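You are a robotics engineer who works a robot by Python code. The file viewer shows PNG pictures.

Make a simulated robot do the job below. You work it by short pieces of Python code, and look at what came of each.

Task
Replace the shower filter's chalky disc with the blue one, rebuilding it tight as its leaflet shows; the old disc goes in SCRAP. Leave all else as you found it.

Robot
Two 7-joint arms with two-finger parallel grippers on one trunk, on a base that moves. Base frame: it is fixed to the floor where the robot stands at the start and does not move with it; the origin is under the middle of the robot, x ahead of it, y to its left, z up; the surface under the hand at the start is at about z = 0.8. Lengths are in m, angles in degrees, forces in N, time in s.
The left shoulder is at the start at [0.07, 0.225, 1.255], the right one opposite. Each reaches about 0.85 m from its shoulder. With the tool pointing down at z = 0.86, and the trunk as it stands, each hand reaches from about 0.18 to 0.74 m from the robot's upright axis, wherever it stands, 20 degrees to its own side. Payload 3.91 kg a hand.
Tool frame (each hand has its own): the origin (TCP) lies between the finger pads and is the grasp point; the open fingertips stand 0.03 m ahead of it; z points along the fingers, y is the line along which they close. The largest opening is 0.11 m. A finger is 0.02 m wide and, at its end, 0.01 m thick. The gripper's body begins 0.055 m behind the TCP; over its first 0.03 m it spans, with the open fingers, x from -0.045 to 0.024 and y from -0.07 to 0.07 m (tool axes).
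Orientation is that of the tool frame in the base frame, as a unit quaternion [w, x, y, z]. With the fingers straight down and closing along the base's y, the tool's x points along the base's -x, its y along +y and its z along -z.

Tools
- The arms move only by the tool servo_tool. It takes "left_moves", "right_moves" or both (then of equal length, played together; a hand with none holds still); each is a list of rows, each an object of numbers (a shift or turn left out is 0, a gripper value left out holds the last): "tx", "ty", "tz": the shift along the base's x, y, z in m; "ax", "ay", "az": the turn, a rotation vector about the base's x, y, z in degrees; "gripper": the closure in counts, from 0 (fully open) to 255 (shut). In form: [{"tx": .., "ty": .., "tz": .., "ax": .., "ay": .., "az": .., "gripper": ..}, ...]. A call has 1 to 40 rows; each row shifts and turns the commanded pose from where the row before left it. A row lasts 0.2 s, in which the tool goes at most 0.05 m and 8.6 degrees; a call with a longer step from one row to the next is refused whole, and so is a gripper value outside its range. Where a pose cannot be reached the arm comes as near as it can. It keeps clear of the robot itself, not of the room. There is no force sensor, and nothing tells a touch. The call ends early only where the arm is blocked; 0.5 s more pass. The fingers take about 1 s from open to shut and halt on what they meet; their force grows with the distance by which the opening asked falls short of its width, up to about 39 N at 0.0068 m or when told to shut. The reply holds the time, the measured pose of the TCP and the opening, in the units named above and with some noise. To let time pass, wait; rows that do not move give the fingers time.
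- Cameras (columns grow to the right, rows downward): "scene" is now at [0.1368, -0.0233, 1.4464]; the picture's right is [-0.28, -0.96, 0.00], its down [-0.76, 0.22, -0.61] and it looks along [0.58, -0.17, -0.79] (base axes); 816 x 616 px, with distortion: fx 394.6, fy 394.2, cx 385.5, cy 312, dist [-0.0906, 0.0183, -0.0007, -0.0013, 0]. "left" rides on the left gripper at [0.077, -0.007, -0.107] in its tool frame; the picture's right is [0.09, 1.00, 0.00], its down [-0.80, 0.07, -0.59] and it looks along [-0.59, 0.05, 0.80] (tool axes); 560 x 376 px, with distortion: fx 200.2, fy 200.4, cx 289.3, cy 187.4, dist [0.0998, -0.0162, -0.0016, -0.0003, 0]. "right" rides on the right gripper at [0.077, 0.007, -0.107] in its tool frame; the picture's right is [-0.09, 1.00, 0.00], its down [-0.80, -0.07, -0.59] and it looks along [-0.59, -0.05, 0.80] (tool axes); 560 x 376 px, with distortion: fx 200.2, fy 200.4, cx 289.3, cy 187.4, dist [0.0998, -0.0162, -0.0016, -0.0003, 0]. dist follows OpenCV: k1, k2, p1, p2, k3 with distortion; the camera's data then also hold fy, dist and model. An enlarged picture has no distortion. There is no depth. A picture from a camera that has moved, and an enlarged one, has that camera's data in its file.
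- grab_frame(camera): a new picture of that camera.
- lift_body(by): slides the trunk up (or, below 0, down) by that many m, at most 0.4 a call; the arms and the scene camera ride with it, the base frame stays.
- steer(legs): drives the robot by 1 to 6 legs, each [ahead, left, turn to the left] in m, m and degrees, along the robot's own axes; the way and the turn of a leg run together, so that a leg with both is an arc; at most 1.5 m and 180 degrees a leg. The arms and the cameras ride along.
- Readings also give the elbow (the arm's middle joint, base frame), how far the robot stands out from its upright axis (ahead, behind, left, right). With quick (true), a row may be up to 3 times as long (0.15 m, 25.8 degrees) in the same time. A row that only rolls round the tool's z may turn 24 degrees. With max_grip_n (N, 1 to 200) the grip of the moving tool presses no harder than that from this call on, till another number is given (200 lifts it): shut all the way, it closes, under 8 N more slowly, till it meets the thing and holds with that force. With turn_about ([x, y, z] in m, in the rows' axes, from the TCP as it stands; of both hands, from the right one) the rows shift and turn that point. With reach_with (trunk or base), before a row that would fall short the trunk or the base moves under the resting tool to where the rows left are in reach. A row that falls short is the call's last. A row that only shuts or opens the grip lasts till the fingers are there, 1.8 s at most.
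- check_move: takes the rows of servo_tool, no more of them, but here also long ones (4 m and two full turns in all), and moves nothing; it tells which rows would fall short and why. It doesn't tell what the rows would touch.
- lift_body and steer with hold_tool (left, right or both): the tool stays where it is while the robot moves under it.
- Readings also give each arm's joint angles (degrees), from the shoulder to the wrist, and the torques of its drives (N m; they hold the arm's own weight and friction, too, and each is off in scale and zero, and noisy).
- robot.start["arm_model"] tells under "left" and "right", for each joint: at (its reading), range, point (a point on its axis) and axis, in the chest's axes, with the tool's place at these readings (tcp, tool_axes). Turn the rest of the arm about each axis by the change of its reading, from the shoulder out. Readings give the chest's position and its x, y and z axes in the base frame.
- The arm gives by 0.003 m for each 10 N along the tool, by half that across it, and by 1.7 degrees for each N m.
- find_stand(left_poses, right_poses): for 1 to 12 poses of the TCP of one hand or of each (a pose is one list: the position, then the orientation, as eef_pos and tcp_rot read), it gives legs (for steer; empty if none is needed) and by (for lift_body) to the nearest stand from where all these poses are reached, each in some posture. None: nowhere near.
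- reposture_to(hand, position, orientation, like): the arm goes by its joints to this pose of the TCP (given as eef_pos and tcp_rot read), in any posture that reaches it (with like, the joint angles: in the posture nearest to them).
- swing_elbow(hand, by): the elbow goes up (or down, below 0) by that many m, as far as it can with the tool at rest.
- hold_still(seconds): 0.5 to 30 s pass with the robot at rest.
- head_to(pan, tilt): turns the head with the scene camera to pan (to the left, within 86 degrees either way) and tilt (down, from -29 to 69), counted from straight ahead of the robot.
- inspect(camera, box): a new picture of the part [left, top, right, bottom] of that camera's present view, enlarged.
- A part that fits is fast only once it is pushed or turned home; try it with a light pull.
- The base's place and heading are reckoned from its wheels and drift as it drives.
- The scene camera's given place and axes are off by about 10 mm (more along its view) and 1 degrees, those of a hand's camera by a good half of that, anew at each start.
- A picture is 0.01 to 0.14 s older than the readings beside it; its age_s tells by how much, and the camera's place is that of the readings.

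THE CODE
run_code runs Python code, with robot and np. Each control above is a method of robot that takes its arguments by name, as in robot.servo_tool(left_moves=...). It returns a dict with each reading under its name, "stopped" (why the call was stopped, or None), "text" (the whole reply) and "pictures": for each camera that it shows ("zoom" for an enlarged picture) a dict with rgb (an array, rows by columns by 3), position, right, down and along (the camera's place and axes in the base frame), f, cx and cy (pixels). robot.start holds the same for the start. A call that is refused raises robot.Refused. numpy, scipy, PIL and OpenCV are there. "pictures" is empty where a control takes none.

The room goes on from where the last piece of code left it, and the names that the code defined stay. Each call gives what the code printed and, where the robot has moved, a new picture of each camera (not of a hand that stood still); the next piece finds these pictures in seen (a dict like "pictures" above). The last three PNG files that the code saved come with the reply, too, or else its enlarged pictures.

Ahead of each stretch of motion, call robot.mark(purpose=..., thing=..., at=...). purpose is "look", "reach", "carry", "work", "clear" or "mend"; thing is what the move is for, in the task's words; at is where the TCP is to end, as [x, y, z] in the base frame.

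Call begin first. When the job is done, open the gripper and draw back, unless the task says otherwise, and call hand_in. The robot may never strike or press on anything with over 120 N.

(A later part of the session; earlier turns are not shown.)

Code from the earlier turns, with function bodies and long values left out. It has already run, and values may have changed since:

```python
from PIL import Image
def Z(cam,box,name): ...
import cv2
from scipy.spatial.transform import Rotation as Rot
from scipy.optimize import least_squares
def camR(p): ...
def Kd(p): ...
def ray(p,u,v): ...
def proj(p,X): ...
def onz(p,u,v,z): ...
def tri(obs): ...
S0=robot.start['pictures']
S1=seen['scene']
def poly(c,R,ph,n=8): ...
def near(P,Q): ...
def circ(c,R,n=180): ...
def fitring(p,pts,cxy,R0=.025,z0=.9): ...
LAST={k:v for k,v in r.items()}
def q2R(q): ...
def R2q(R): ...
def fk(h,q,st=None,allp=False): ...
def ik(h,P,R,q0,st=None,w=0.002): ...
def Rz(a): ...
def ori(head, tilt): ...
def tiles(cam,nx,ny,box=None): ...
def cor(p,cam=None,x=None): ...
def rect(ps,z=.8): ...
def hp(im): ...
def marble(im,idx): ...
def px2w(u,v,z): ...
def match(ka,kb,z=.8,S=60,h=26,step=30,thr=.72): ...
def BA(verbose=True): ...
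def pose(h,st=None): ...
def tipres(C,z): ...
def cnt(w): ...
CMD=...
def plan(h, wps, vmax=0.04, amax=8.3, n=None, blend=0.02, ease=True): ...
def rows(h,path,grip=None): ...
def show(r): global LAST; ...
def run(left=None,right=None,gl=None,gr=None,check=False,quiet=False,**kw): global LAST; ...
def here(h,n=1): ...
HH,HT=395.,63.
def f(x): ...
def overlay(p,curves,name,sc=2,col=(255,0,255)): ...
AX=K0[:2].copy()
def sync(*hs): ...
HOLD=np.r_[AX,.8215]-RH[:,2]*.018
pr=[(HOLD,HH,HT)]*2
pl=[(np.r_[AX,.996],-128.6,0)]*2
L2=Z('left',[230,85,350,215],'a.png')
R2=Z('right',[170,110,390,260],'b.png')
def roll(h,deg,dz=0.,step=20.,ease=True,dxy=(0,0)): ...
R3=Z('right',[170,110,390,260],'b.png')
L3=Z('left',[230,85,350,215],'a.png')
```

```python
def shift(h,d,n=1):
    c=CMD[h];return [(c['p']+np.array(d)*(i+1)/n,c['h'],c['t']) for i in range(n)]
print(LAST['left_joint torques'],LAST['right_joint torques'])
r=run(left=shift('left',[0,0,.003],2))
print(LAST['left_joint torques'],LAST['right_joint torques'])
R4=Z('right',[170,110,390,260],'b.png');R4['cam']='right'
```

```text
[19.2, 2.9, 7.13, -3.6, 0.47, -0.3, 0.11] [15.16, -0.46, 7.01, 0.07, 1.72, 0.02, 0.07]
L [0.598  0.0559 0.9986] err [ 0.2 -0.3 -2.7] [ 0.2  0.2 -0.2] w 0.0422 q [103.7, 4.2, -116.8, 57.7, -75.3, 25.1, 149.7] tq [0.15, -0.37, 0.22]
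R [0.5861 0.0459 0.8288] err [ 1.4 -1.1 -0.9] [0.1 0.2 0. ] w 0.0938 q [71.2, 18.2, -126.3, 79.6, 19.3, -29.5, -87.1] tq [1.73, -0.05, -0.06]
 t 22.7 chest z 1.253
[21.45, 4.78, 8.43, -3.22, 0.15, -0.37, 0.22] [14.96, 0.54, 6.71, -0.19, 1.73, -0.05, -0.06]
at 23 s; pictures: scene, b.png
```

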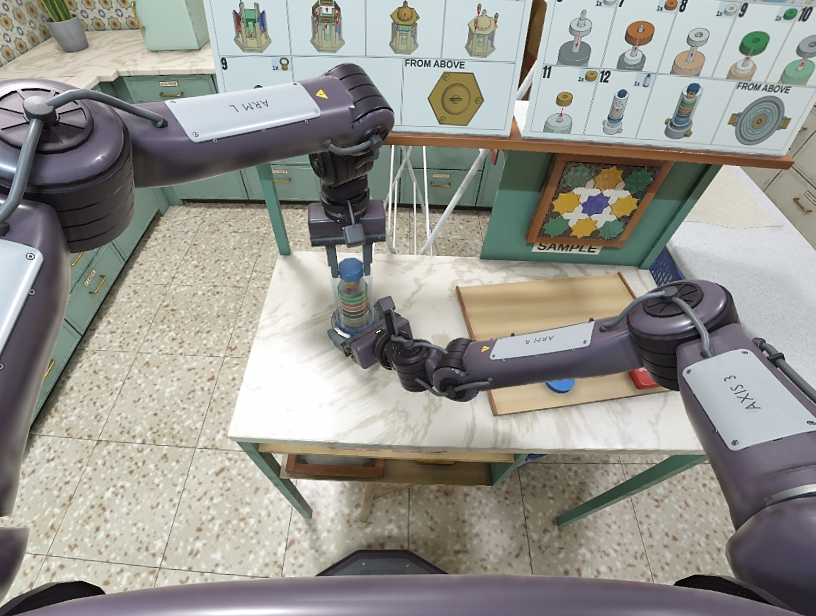

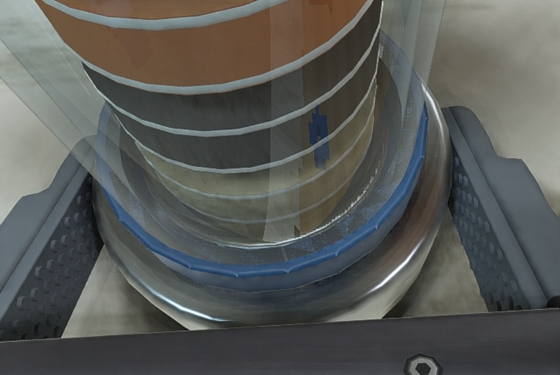

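```python
p=shift('left',[0,0,-.001],1)
r=run(left=p+p,gl={0:cnt(.062)})
r=run(left=roll('left',-315,step=23))
```

```text
L [0.5994 0.0568 1.0001] err [ 1.6  0.6 -0.2] [ 0.1 -0.1  0. ] w 0.0624 q [103.9, 4.3, -116.6, 57.7, -75.5, 24.9, 149.8] tq [-0.03, 0.13, 0.14]
R [0.5861 0.0459 0.8288] err [ 1.4 -1.1 -0.9] [0.1 0.2 0. ] w 0.0938 q [71.2, 18.2, -126.3, 79.6, 19.3, -29.5, -87.1] tq [1.44, 0.1, 0.08]
 t 23.9 chest z 1.2532
L [0.5989 0.0557 1.    ] err [ 1.1 -0.5 -0.3] [ 0.3 -0.  -0.2] w 0.0624 q [113.4, 0.4, -135.5, 65.3, -56.5, 39.0, -151.5] tq [-0.15, 0.24, 0.17]
R [0.5862 0.0459 0.8288] err [ 1.5 -1.1 -0.9] [0.1 0.2 0. ] w 0.0938 q [71.2, 18.2, -126.3, 79.5, 19.3, -29.5, -87.1] tq [1.49, -0.06, 0.02]
 t 27.4 chest z 1.2532
at 27 s; pictures: scene, left
```

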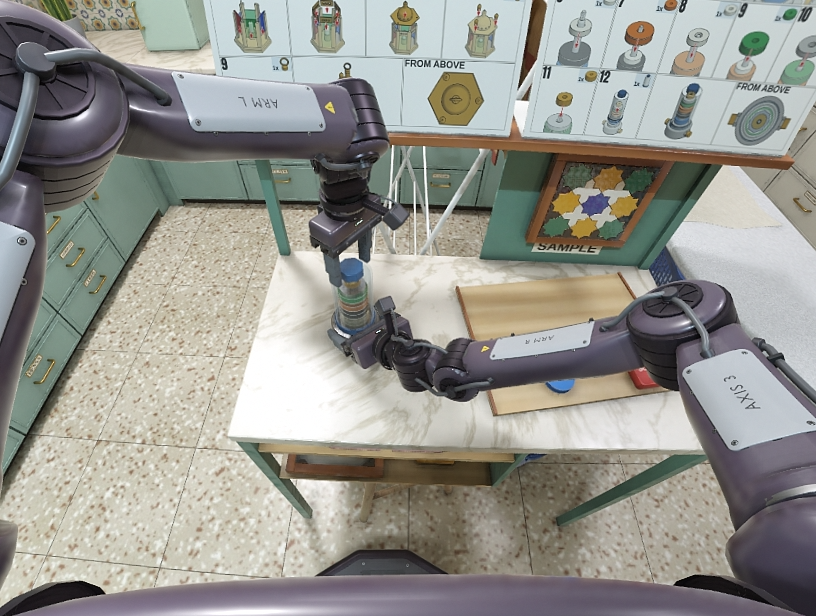

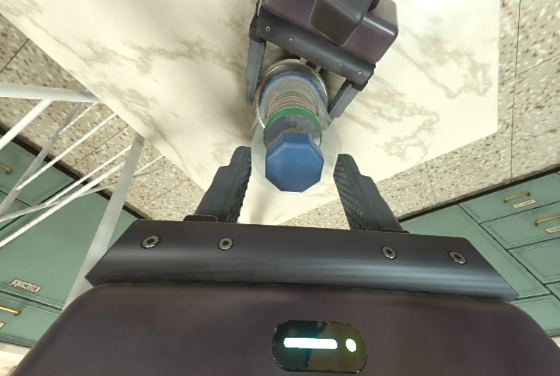

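```python
r=run(left=shift('left',[-.001,0,-.001],1)*2,gl={1:255},quiet=True)
show(r)
r=run(left=roll('left',315,dz=.0048,step=22))
print(LAST['left_joint torques'])
R4=Z('right',[170,110,390,260],'b.png');R4['cam']='right'
```

```text
L [0.5991 0.0557 0.999 ] err [ 2.3 -0.5 -0.3] [ 0.3 -0.  -0.2] w 0.0422 q [113.3, 0.3, -135.5, 65.2, -56.4, 39.0, -151.5] tq [-0.57, 0.35, 0.05]
R [0.5861 0.0459 0.8288] err [ 1.4 -1.1 -0.9] [0.1 0.2 0. ] w 0.0938 q [71.2, 18.1, -126.3, 79.5, 19.3, -29.5, -87.1] tq [1.9, -0.34, -0.04]
 t 28.6 chest z 1.2533
L [0.5994 0.0561 1.0023] err [ 2.6 -0.1 -1.8] [0.1 0.  0.1] w 0.0422 q [104.1, 4.5, -116.6, 58.3, -75.3, 24.8, 150.3] tq [-0.4, -0.01, 0.23]
R [0.5862 0.0459 0.8288] err [ 1.5 -1.1 -0.9] [0.1 0.2 0. ] w 0.0938 q [71.1, 18.1, -126.4, 79.4, 19.4, -29.5, -87.2] tq [1.52, -0.13, -0.01]
 t 32.4 chest z 1.2554
[20.69, 4.06, 8.46, -3.68, -0.4, -0.01, 0.23]
at 32 s; pictures: scene, left, b.png
```

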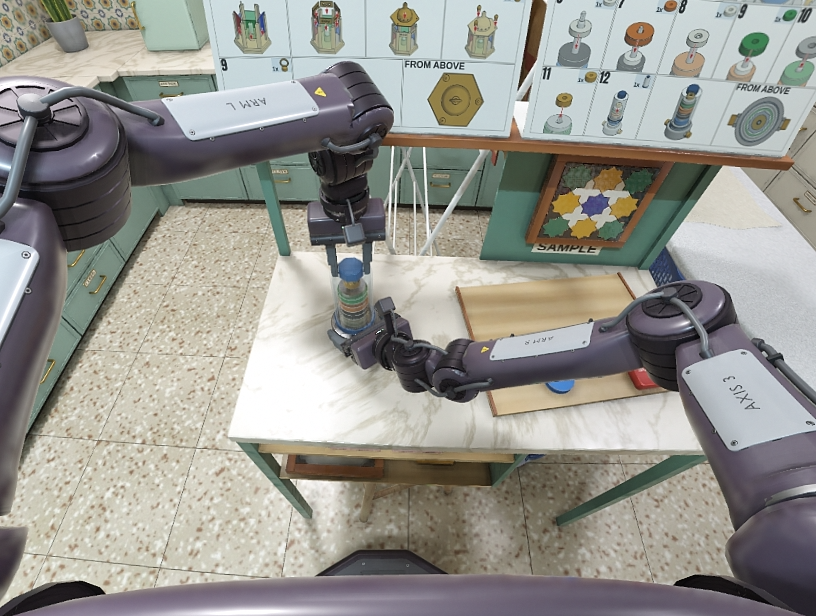

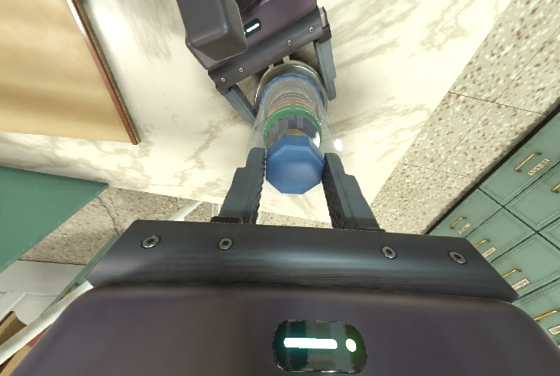

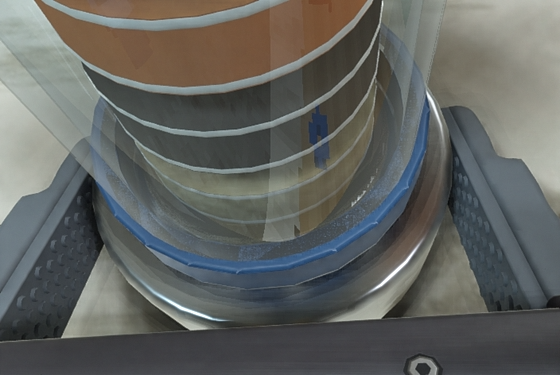

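```python
p=shift('left',[.0012,0,0],1)
r=run(left=p,gl={0:cnt(.062)},quiet=True)
r=run(left=roll('left',-315,step=23),quiet=True);show(r)
r=run(left=shift('left',[0,0,-.0015],1)*2,gl={1:255},quiet=True);show(r)
r=run(left=roll('left',135,dz=.0045,step=22))
print(LAST['left_joint torques'])
R4=Z('right',[170,110,390,260],'b.png');R4['cam']='right'
```

```text
L [0.5986 0.058  1.0033] err [ 0.6  1.8 -0.8] [ 0.1  0.  -0.2] w 0.0621 q [112.0, 1.0, -132.5, 64.0, -60.2, 37.2, -154.2] tq [-0.19, 0.14, 0.17]
R [0.5861 0.0459 0.8288] err [ 1.4 -1.1 -0.9] [0.1 0.2 0. ] w 0.0938 q [70.9, 17.9, -126.5, 79.0, 19.5, -29.3, -87.1] tq [1.78, -0.08, -0.06]
 t 36.5 chest z 1.2564
L [0.5992 0.0567 1.002 ] err [ 1.2  0.5 -0.6] [ 0.2  0.1 -0.1] w 0.0421 q [111.7, 0.8, -132.7, 63.5, -60.2, 37.4, -154.2] tq [0.5, -0.1, 0.11]
R [0.5862 0.0459 0.8288] err [ 1.5 -1.1 -0.9] [0.1 0.3 0.2] w 0.0938 q [70.8, 17.9, -126.4, 78.9, 19.5, -29.3, -87.1] tq [1.76, 0.05, -0.04]
 t 37.9 chest z 1.2564
L [0.6004 0.0554 1.0058] err [ 2.4 -0.8 -1.3] [0. 0. 0.] w 0.0421 q [106.2, 3.7, -120.0, 58.8, -73.1, 28.4, -28.5] tq [-0.14, 0.1, 0.15]
R [0.5862 0.0459 0.8288] err [ 1.5 -1.1 -0.9] [0.1 0.2 0. ] w 0.0938 q [71.2, 18.2, -126.3, 79.6, 19.3, -29.5, -87.1] tq [1.87, 0.07, 0.02]
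 t 40.1 chest z 1.2529
[18.45, 3.24, 7.49, -2.75, -0.14, 0.1, 0.15]
at 40 s; pictures: scene, left, b.png
```

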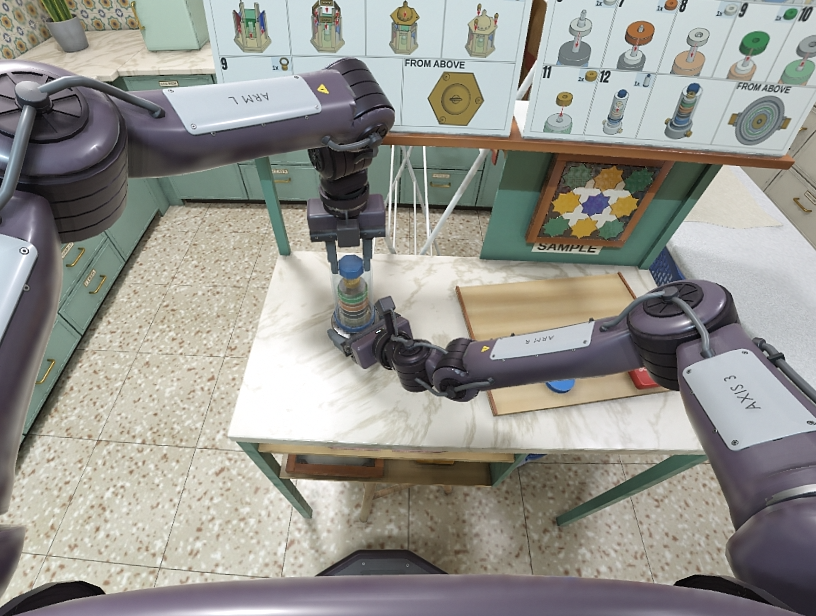

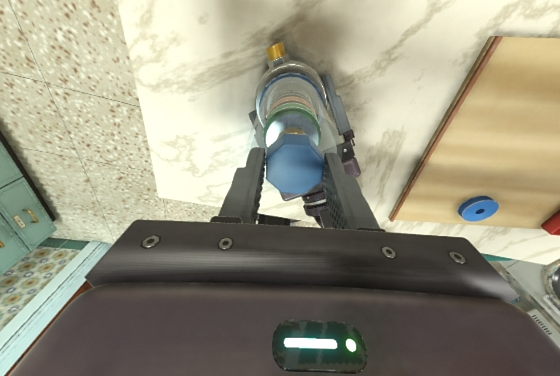

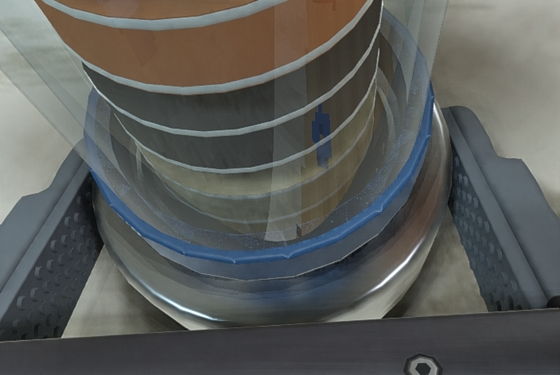

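```python
r4=cor(R4)
p,_=pose('left')
print(fitring(r4,[(125,226),(190,268),(270,280),(350,262),(400,216)],p[:2]-[.0005,0],.039,.845))
print(fitring(r4,[(104,186),(170,238),(270,254),(370,210),(425,120)],p[:2]-[.0005,0],.039,.855))
overlay(r4,[circ(np.r_[p[:2],z],.039,120) for z in(.845,.855)]+[circ(np.r_[AX,z],R,120) for z,R in((.835,.043),(.826,.0475))],'a.png')
BOWL=np.array([.47,.185])
sync('left')
pl=plan('left',[(np.r_[AX+[.0005,0],1.04],6.4,0),(np.r_[AX+[.0005,0],1.15],6.4,0),(np.r_[BOWL,1.15],6.4,0),(np.r_[BOWL,.975],6.4,0)],vmax=.03,blend=.018)
run(left=pl,check=True)
```

```text
(array([0.0398, 0.8403]), np.float64(6.171353592576004))
(array([0.0379, 0.8539]), np.float64(5.175667180237073))
18 every row is in reach
at 40 s; pictures: scene, a.png
```

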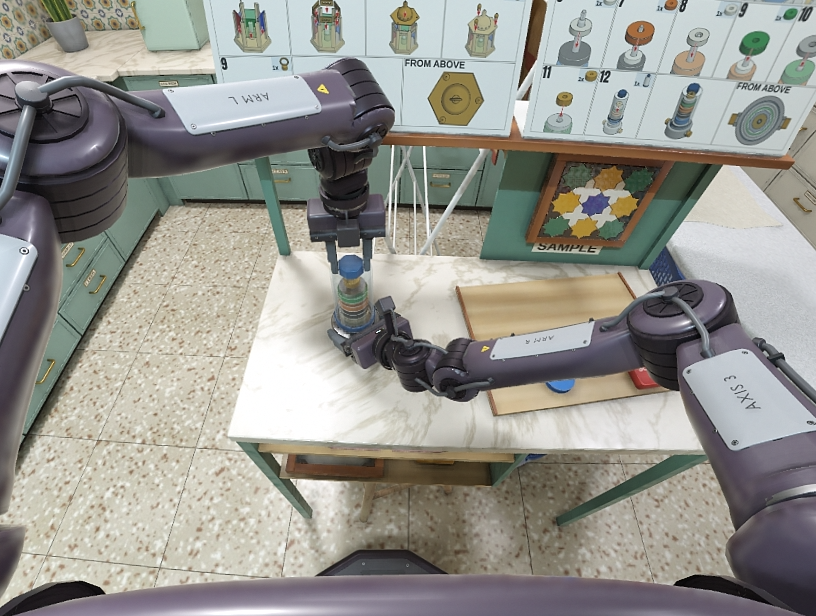

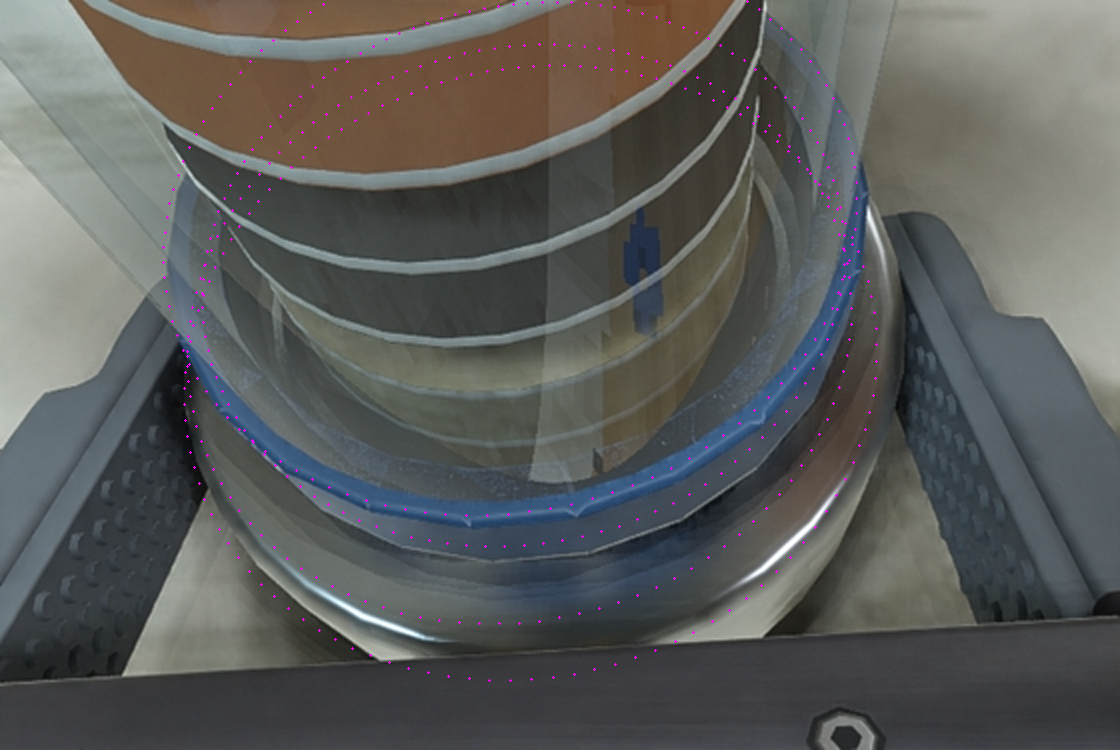

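```python
robot.mark(purpose='carry',thing='filter bowl',at=[float(BOWL[0]),float(BOWL[1]),.961])
pl=plan('left',[(np.r_[AX+[.001,-.0005],1.04],6.4,0),(np.r_[AX+[.001,-.0005],1.155],6.4,0),(np.r_[BOWL,1.15],6.4,0),(np.r_[BOWL,.975],6.4,0)],vmax=.03,blend=.018)
pl+= [(np.r_[BOWL,z],6.4,0) for z in(.968,.964,.961)]
r=run(left=pl)
print(LAST['left_joint torques'])
A2=Z('scene',[305,252,405,356],'a.png');A2['cam']='scene'
Z('scene',[220,300,340,420],'b.png')
R5=Z('right',[130,0,420,260],'c.png');R5['cam']='right'
```

```text
STOPPED stopped in row 4 (left hand): the arm was blocked; the commanded pose is now the measured one
time_s: 41.2
left_eef_pos: [0.5823, 0.0563, 1.0276]
left_tcp_rot: [0.0, 0.997, 0.053, -0.057]
left_grip_width: 0.0421
left_joint angles: [109.6, 1.0, -124.8, 57.0, -75.4, 40.1, -30.7]
left_joint torques: [19.93, 4.57, 6.45, -4.48, 0.07, 0.02, 0.02]
left_elbow: [0.3561, 0.2147, 1.3441]
right_eef_pos: [0.5851, 0.0471, 0.8283]
right_tcp_rot: [-0.158, 0.815, 0.255, 0.496]
right_grip_width: 0.0938
right_joint angles: [71.2, 18.3, -126.3, 79.9, 19.3, -29.9, -87.2]
right_joint torques: [15.72, -1.72, 8.12, 0.77, 2.08, 0.26, 0.01]
right_elbow: [0.3445, -0.3067, 1.1515]
left joints allow a turn about the tool's z of: [160.0, -210.0]
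trunk travel left (down, up): [-0.748, 0.192]
robot x, y, heading: [0.0018, 0.0, 0.1]
stands out: [0.699, 0.265, 0.294, 0.384]
chest position: [0.0073, -0.0002, 1.2541]
chest axes: [[1.0, 0.0, -0.0057], [0.0, 1.0, 0.0003], [0.0057, -0.0003, 1.0]]
head pan, tilt: [0.1, 52.0]
stopped in row 4 (left hand): the arm was blocked; the commanded pose is now the measured one
L [0.5823 0.0563 1.0276] err [ 112.3 -128.7   66.6] [-0.4  6.5 -0.3] w 0.0421 q [109.6, 1.0, -124.8, 57.0, -75.4, 40.1, -30.7] tq [0.07, 0.02, 0.02]
R [0.5851 0.0471 0.8283] err [ 0.4  0.1 -1.4] [ 0.1  0.4 -0.1] w 0.0938 q [71.2, 18.3, -126.3, 79.9, 19.3, -29.9, -87.2] tq [2.08, 0.26, 0.01]
 t 41.2 chest z 1.2541
[19.93, 4.57, 6.45, -4.48, 0.07, 0.02, 0.02]
at 41 s; pictures: scene, left, a.png, b.png, c.png
```

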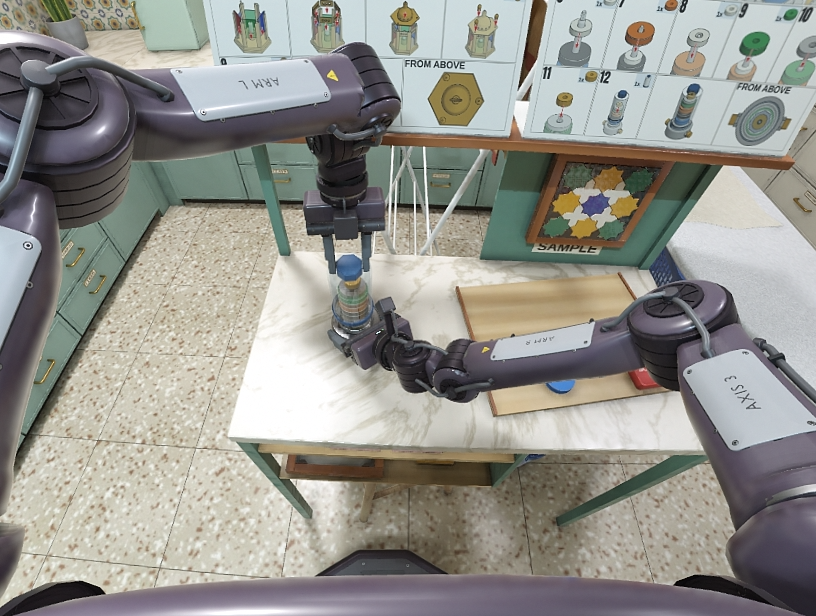

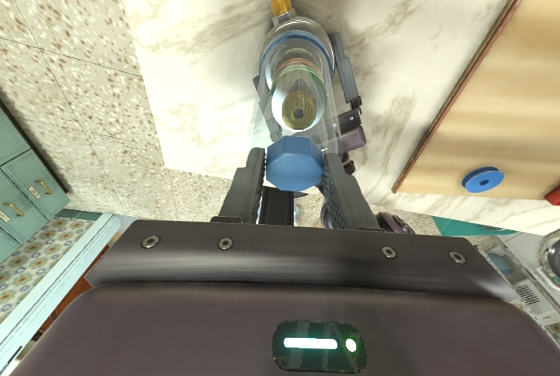

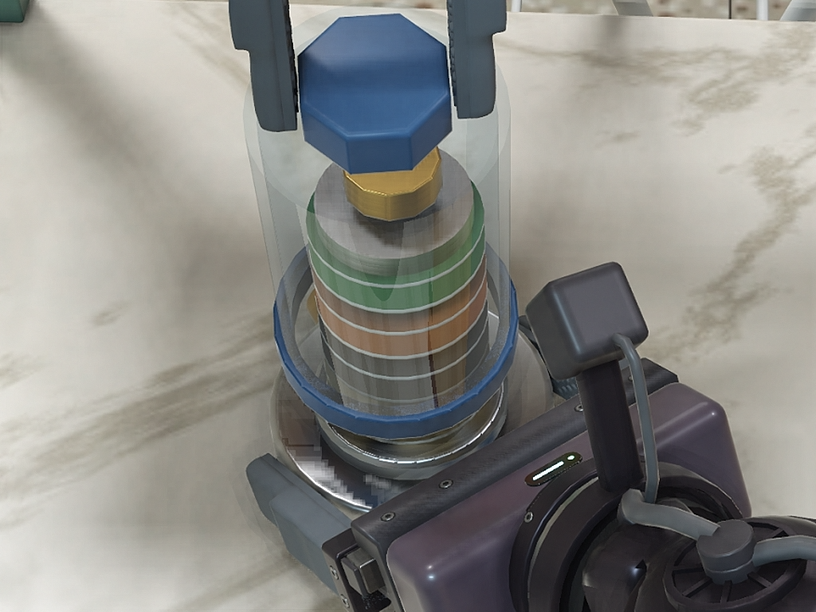

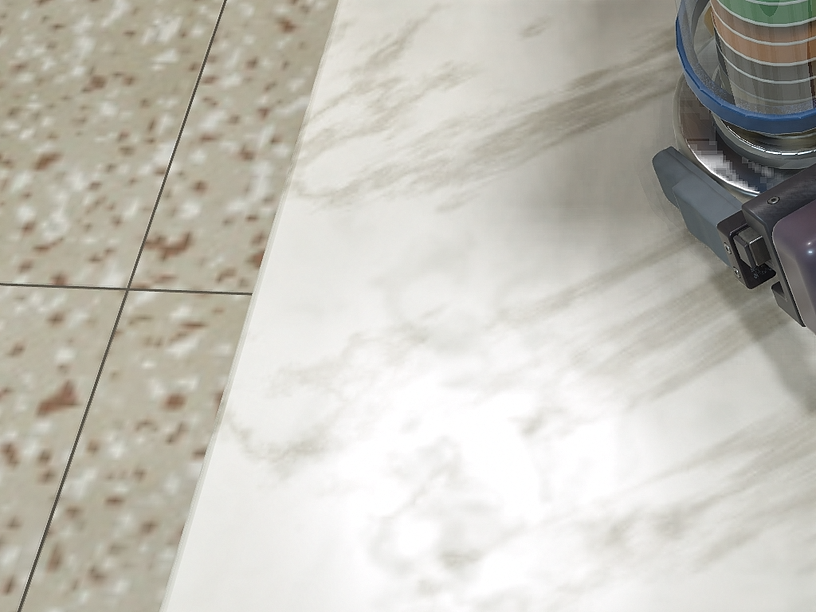

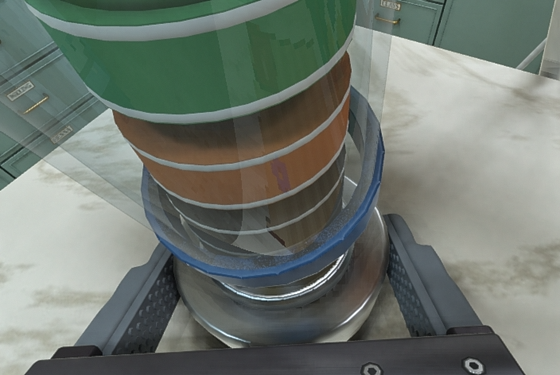

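```python
Z('scene',[270,90,470,240],'a.png')
S2=seen['scene']
s1=cor(S1,'scene');l0=cor(S0['left'],'left');s0=cor(S0['scene'],'scene')
Image.fromarray(cv2.resize(S0['left']['rgb'][220:340,0:180],None,fx=5,fy=5,interpolation=cv2.INTER_CUBIC)).save('b.png')
Image.fromarray(cv2.resize(S1['rgb'][100:280,190:430],None,fx=4,fy=4,interpolation=cv2.INTER_CUBIC)).save('c.png')
p,R=pose('left');print('cam',p+R@np.array([.077,0,-.107]))
print('post foot',onz(s1,284,254,.8))
```

```text
cam [0.6705 0.0651 1.1252]
post foot [0.8168 0.2385 0.8   ]
at 41 s; pictures: a.png, b.png, c.png
```

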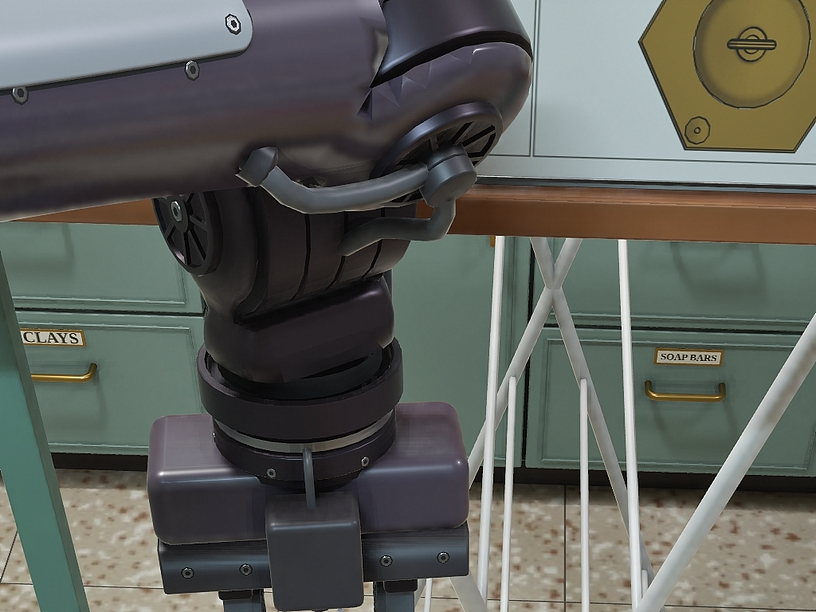

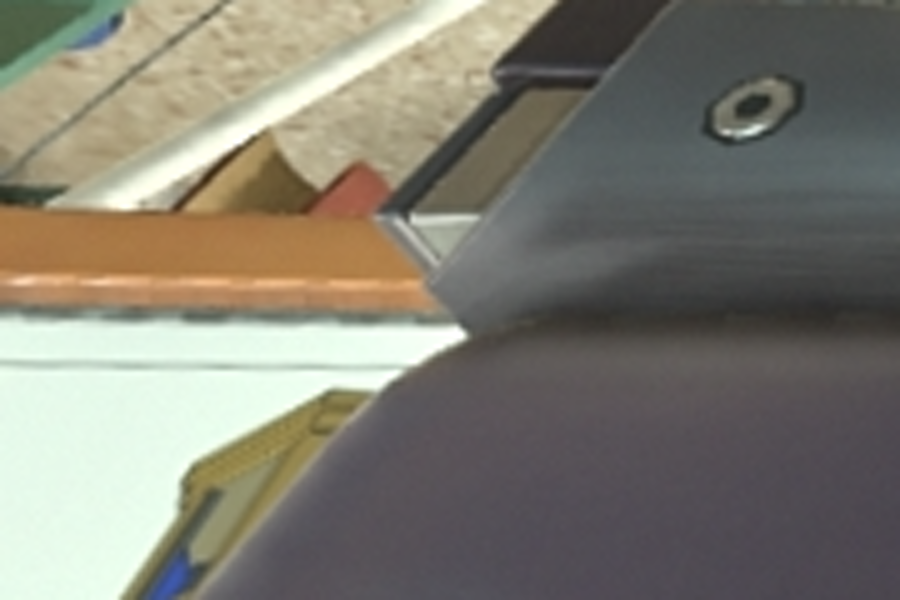

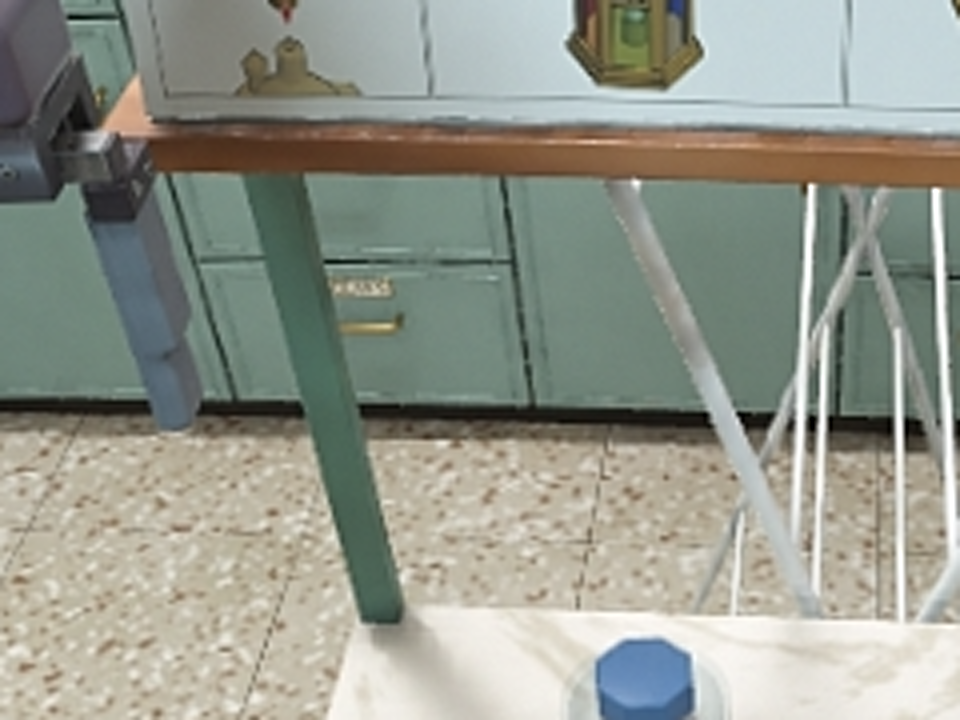

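```python
print(tri([(s1,357.6,121.4),(l0,65.6,298)]),tri([(s1,365.4,111.6),(l0,37.2,312.6)]))
for z in (1.05,1.1,1.12,1.14,1.16): print(z,'scene lower edge',onz(s1,365,145.5,z),'upper',onz(s1,365,136,z),'| left lower',onz(l0,40,262.4,z),'upper',onz(l0,40,276,z))
print(robot.check_move(left_moves=[{'tx':0.001}])['text'])
LF=Z('left',[0,150,200,376],'a.png');LG=Z('left',[380,150,560,376],'b.png')
Z('right',[0,0,560,376],'c.png')
```

```text
(array([0.6978, 0.0408, 1.1816]), [0.0011, 0.0011]) (array([0.6979, 0.029 , 1.1951]), [0.0021, 0.0021])
1.05 scene lower edge [0.8674 0.0392 1.05  ] upper [0.9052 0.0403 1.05  ] | left lower [ 0.8467 -0.1744  1.05  ] upper [ 0.8913 -0.1981  1.05  ]
1.1 scene lower edge [0.778  0.0349 1.1   ] upper [0.8111 0.036  1.1   ] | left lower [ 0.7668 -0.0881  1.1   ] upper [ 0.8021 -0.1069  1.1   ]
1.12 scene lower edge [0.7422 0.0332 1.12  ] upper [0.7735 0.0342 1.12  ] | left lower [ 0.7349 -0.0536  1.12  ] upper [ 0.7665 -0.0704  1.12  ]
1.14 scene lower edge [0.7064 0.0315 1.14  ] upper [0.7359 0.0325 1.14  ] | left lower [ 0.703  -0.0191  1.14  ] upper [ 0.7308 -0.0339  1.14  ]
1.16 scene lower edge [0.6706 0.0298 1.16  ] upper [0.6982 0.0307 1.16  ] | left lower [0.671  0.0154 1.16  ] upper [0.6951 0.0026 1.16  ]
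every row is in reach
at 41 s; pictures: scene, a.png, b.png, c.png
```

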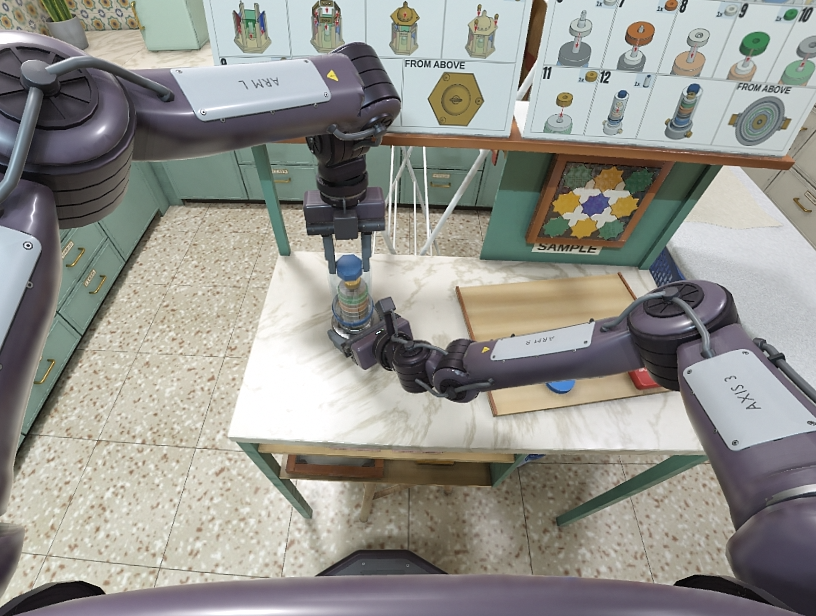

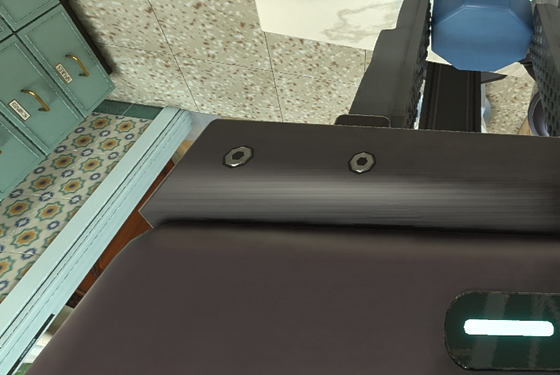

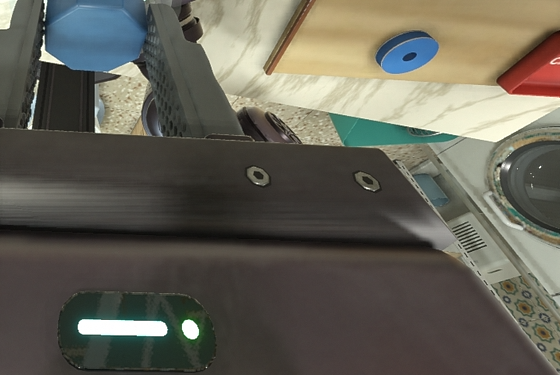

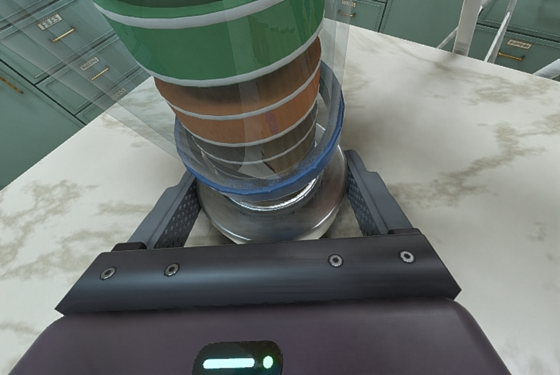

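```python
a2,r5=cor(A2),cor(R5)
def circ3(c,R,n_,m=1500):
    n_=np.array(n_)/np.linalg.norm(n_);u=np.cross(n_,[0,1,0]);u/=np.linalg.norm(u);v=np.cross(n_,u);a=np.linspace(0,2*np.pi,m,endpoint=False)
    return np.array(c)+R*(np.outer(np.cos(a),u)+np.outer(np.sin(a),v))
def dist(p,C,pts):
    Q=proj(p,C);d=np.array(pts,float)[:,None]-Q[None];return np.sqrt((d**2).sum(2).min(1))
ringA=[(275,310),(285,362),(320,404),(390,424),(460,407),(505,365),(518,305)]
ringR=[(143,200),(165,238),(205,264),(255,272),(310,254),(358,215),(381,160)]
ko=np.array([(400,14),(445,46),(448,96),(408,133),(347,133),(302,100),(300,51),(339,17)],float)
def f(x):
    c=x[:3];n_=np.array([x[3],x[4],1.]);n_/=np.linalg.norm(n_);top=c+n_*.135
    return np.r_[dist(a2,circ3(c,.039,n_),ringA),dist(r5,circ3(c,.039,n_),ringR),(proj(a2,top)[0]-ko.mean(0))*2]
s=least_squares(f,[.6,.056,.875,0,0],x_scale=[.001]*3+[.01]*2,diff_step=None,jac='3-point')
print(s.x,np.degrees(s.x[3:]),s.fun.round(0))
p,R=pose('left');print('tip',p+R[:,2]*.024,'knob',s.x[:3]+np.array([s.x[3],s.x[4],1])*.128)
# the stack's axis now
for nm,pts in (('green bot',[(40,58),(100,108),(175,124),(260,105),(335,45)]),('orange top',[(118,122),(165,156),(220,168),(290,147),(340,103)]),('orange bot',[(145,165),(190,197),(240,208),(295,189),(340,145)])):
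    print(nm,fitring(r5,pts,AX,.026,.9))
```

```text
[ 0.6025  0.0597  0.8739 -0.1728 -0.0228] [-9.9027 -1.3084] [ 2.  1.  3.  3.  4.  5.  3.  3.  2.  4.  2.  4.  3.  0. -0.  0.]
tip [0.5796 0.0562 1.0038] knob [0.5804 0.0568 1.0019]
green bot (array([0.0307, 0.9175]), np.float64(13.25764577120141))
orange top (array([0.0262, 0.9032]), np.float64(4.480554575030636))
orange bot (array([0.0267, 0.8916]), np.float64(3.543875808495301))
at 41 s; pictures: none, as the robot has not moved
```

```python
p,R=pose('left')
hd=np.degrees(np.arctan2(R[1,0],R[0,0]));tl=np.degrees(np.arcsin(R[2,0]));print(hd,tl,np.degrees(Rot.from_matrix(R@ori(hd,tl).T).as_rotvec()))
CMD['left']=dict(p=p.copy(),h=float(hd),t=float(tl))
AX=np.array([.5988,.0553])
k0=p+R[:,2]*.025;off=k0[:2]-AX;print(k0,off)
path=[(p-[0,0,.004],hd,tl),(p-[0,0,.010],hd,tl)]
for psi in np.r_[4,np.arange(11.5,177,7.5),180]:
    s_=np.clip((psi-55)/100,0,1);t=tl-9.8*s_
    k=np.r_[AX+Rz(psi)[:2,:2]@off*(1-s_),k0[2]-.010+.002*s_]
    path.append((k-ori(hd+psi,t)[:,2]*.025,hd+psi,t))
run(left=path,check=True)
robot.mark(purpose='mend',thing='filter bowl (turn the hand clear of the shelf)',at=list(map(float,path[-1][0])))
r=run(left=path)
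A3=Z('scene',[305,232,405,356],'a.png');A3['cam']='scene'
R6=Z('right',[130,0,420,260],'c.png');R6['cam']='right'
```

```text
6.105762351269193 -6.525787472015924 [ 0.3442  0.0368 -0.0396]
[0.5795 0.0561 1.0028] [-0.0193  0.0008]
27 every row is in reach
L [0.5911 0.0529 1.0188] err [-0.7 -1.7  0. ] [-0.4  0.3 -0.3] w 0.042 q [100.2, 16.0, -100.9, 78.2, -77.8, -3.7, 158.3] tq [0.13, -0.08, 0.1]
R [0.585  0.0471 0.8283] err [ 0.3  0.1 -1.4] [ 0.1  0.4 -0.1] w 0.0938 q [71.3, 18.4, -126.3, 80.2, 19.2, -29.9, -87.2] tq [2.57, 0.42, -0.02]
 t 47.8 chest z 1.2525
at 48 s; pictures: scene, left, a.png, c.png
```

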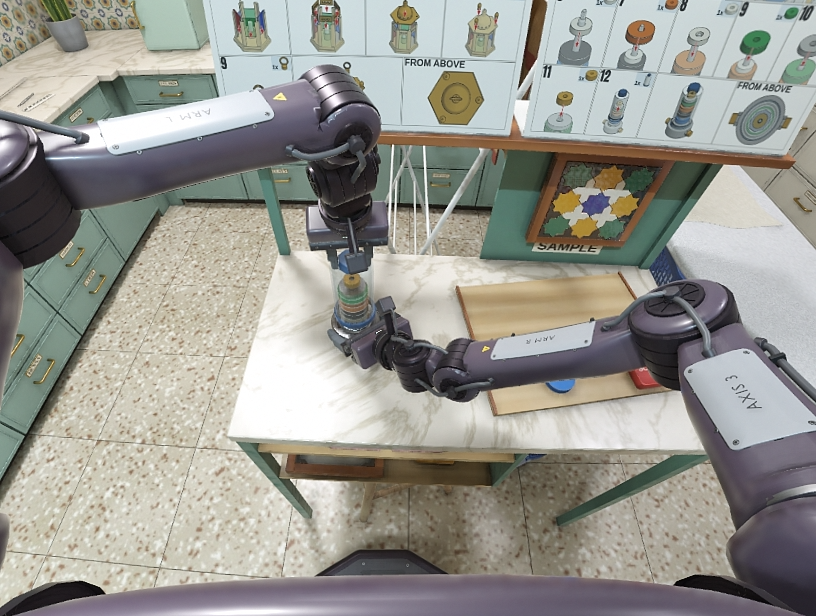

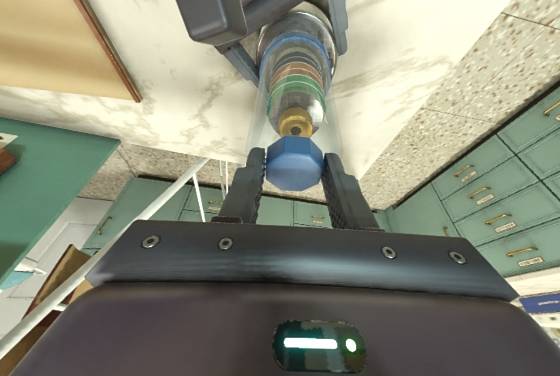

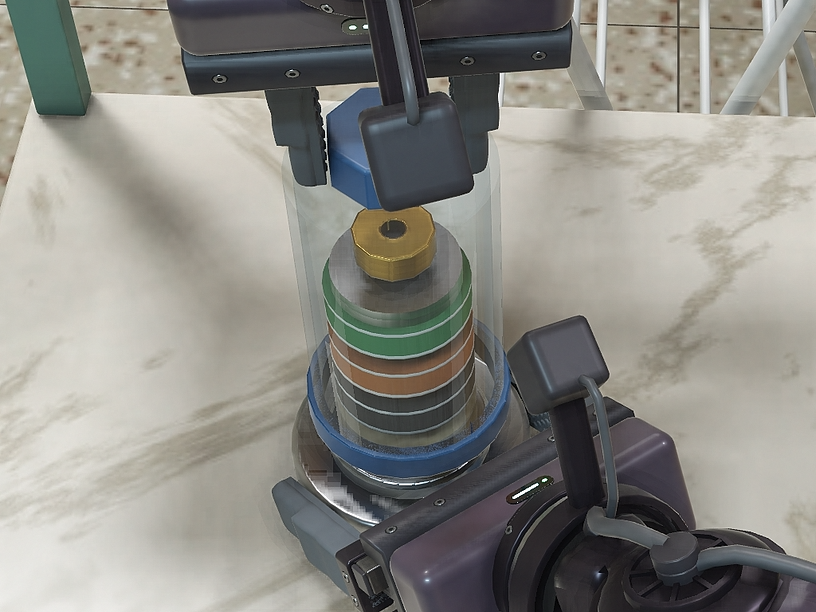

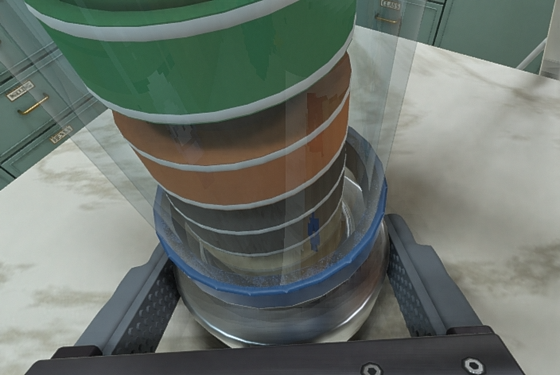

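```python
a3,r6=cor(A3),cor(R6)
ringA=[(307,385),(316,419),(348,449),(405,461),(460,448),(498,416),(509,370)]
ringR=[(154,212),(175,255),(215,284),(262,294),(320,277),(365,238),(386,185)]
p,R=pose('left');k=p+R[:,2]*.025
def f(x):
    n_=k-x;return np.r_[dist(a3,circ3(x,.039,n_),ringA),dist(r6,circ3(x,.039,n_),ringR)]
s=least_squares(f,[.6,.056,.865],x_scale=.001,jac='3-point');print(s.x,s.fun.round(0),'knob',k,'tilt',np.degrees((k-s.x)[:2]/(k-s.x)[2]))
L4=Z('left',[230,20,360,200],'a.png');L4['cam']='left'
overlay(cor(L4),[circ(s.x,.039,120),circ(np.r_[AX,.9287],.026,90),circ(np.r_[AX,.9505],.0135,60)],'a.png')
```

```text
[0.6008 0.0561 0.8646] [1. 1. 2. 1. 1. 2. 2. 2. 2. 1. 1. 2. 3. 2.] knob [0.598  0.0535 0.9948] tilt [-1.2469 -1.1504]
at 48 s; pictures: a.png
```

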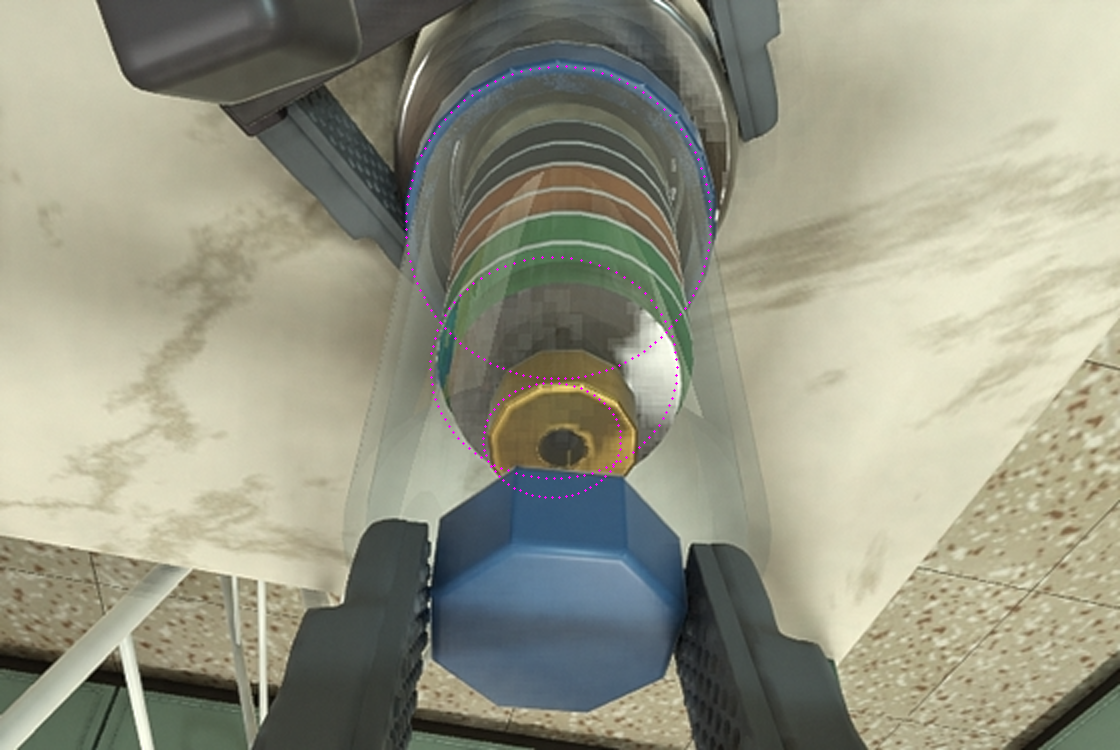

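```python
sync('left');c=CMD['left'];hd=c['h'];tb=-15.2
o=-ori(hd,tb)[:2,2]*.025
BOWL=np.array([.48,.185])
a=np.array([.5988,.0552])+o
pl=plan('left',[(np.r_[a,1.05],hd,tb),(np.r_[a,1.15],hd,tb),(np.r_[BOWL+o,1.14],hd,tb),(np.r_[BOWL+o,.978],hd,tb)],vmax=.025,blend=.015)
pl+= [(np.r_[BOWL+o,z],hd,tb) for z in(.971,.966,.963)]
run(left=pl,check=True)
robot.mark(purpose='carry',thing='filter bowl',at=list(map(float,pl[-1][0])))
r=run(left=pl)
print(LAST['left_joint torques'])
A4=Z('scene',[305,252,405,356],'a.png');A4['cam']='scene'
Z('scene',[200,280,340,430],'b.png')
R7=Z('right',[130,0,420,260],'c.png');R7['cam']='right'
```

```text
23 every row is in reach
L [0.4735 0.1866 0.963 ] err [0.  2.3 0. ] [ 0.   0.1 -0.1] w 0.042 q [108.9, 45.1, -118.6, 116.1, -66.6, -9.3, 164.4] tq [0.45, -0.05, 0.13]
R [0.585  0.0471 0.8284] err [ 0.3  0.1 -1.3] [ 0.1  0.4 -0.1] w 0.0938 q [71.6, 18.6, -126.1, 80.5, 18.9, -29.9, -87.0] tq [2.75, 0.62, -0.04]
 t 52.7 chest z 1.2497
[11.96, -1.26, 8.73, -0.25, 0.45, -0.05, 0.13]
at 53 s; pictures: scene, left, a.png, b.png, c.png
```

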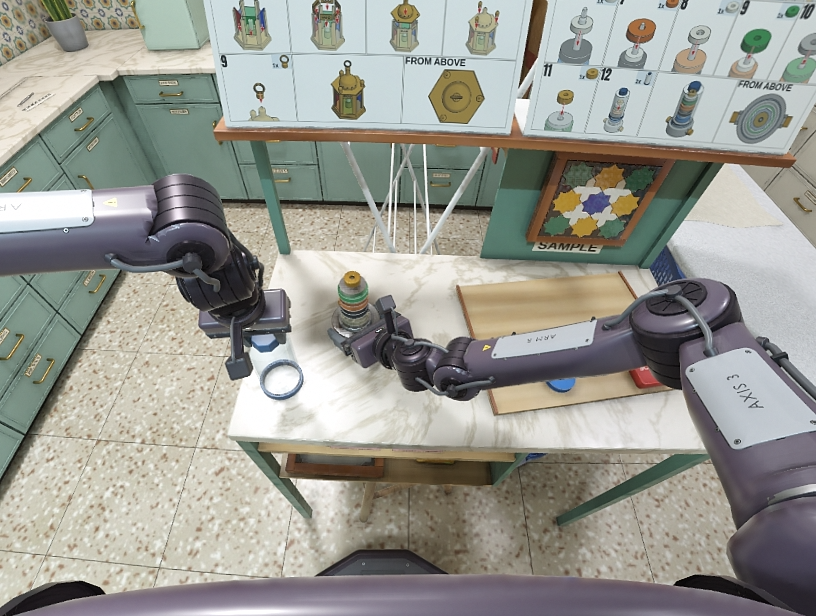

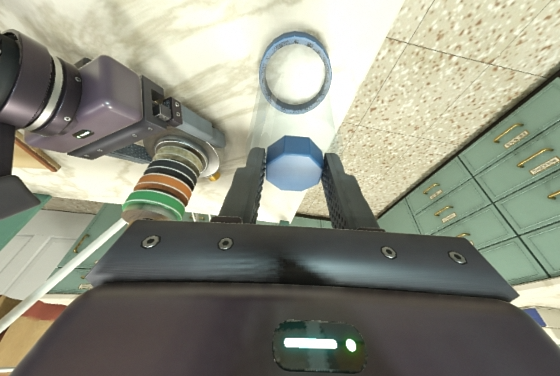

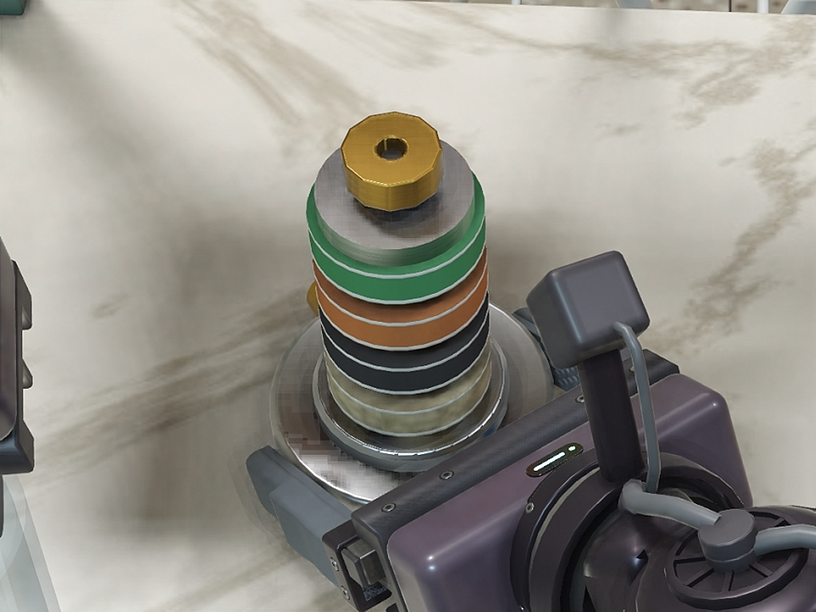

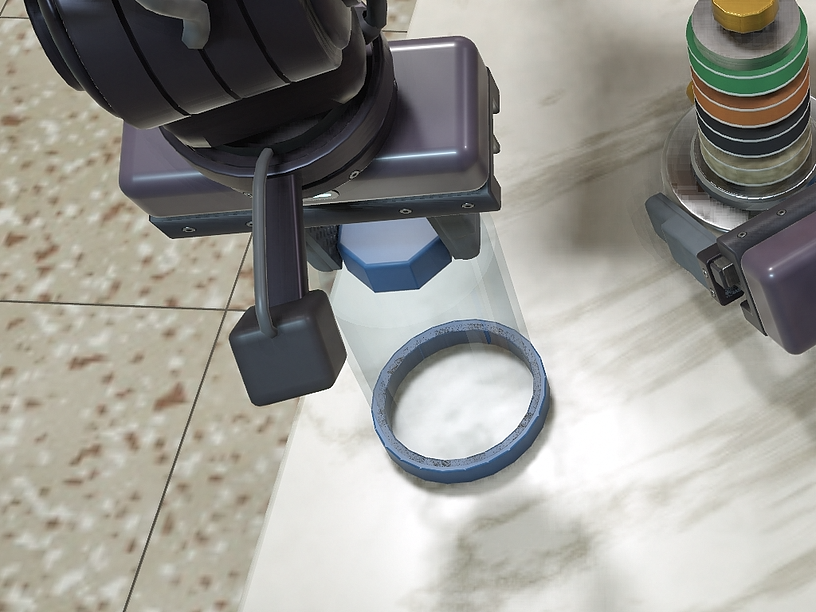

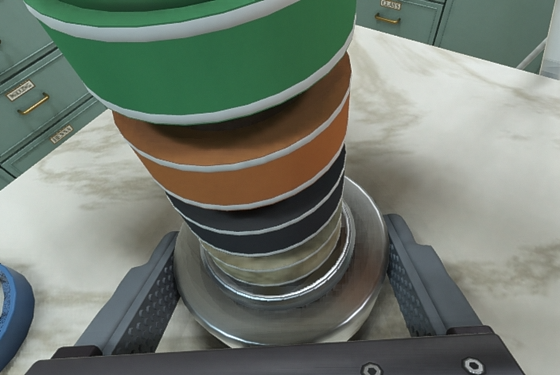

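```python
Z('right',[40,150,170,270],'a.png')
N1=Z('scene',[330,262,376,300],'b.png');N1['cam']='scene'
N2=Z('left',[110,130,230,235],'c.png');N2['cam']='left'
L5=Z('left',[230,20,360,200],'d.png');L5['cam']='left'
print(N1['f'],N1['rgb'].shape)
import os;os.remove('d.png')
```

```text
5270.2 (612, 816, 3)
at 53 s; pictures: a.png, b.png, c.png
```

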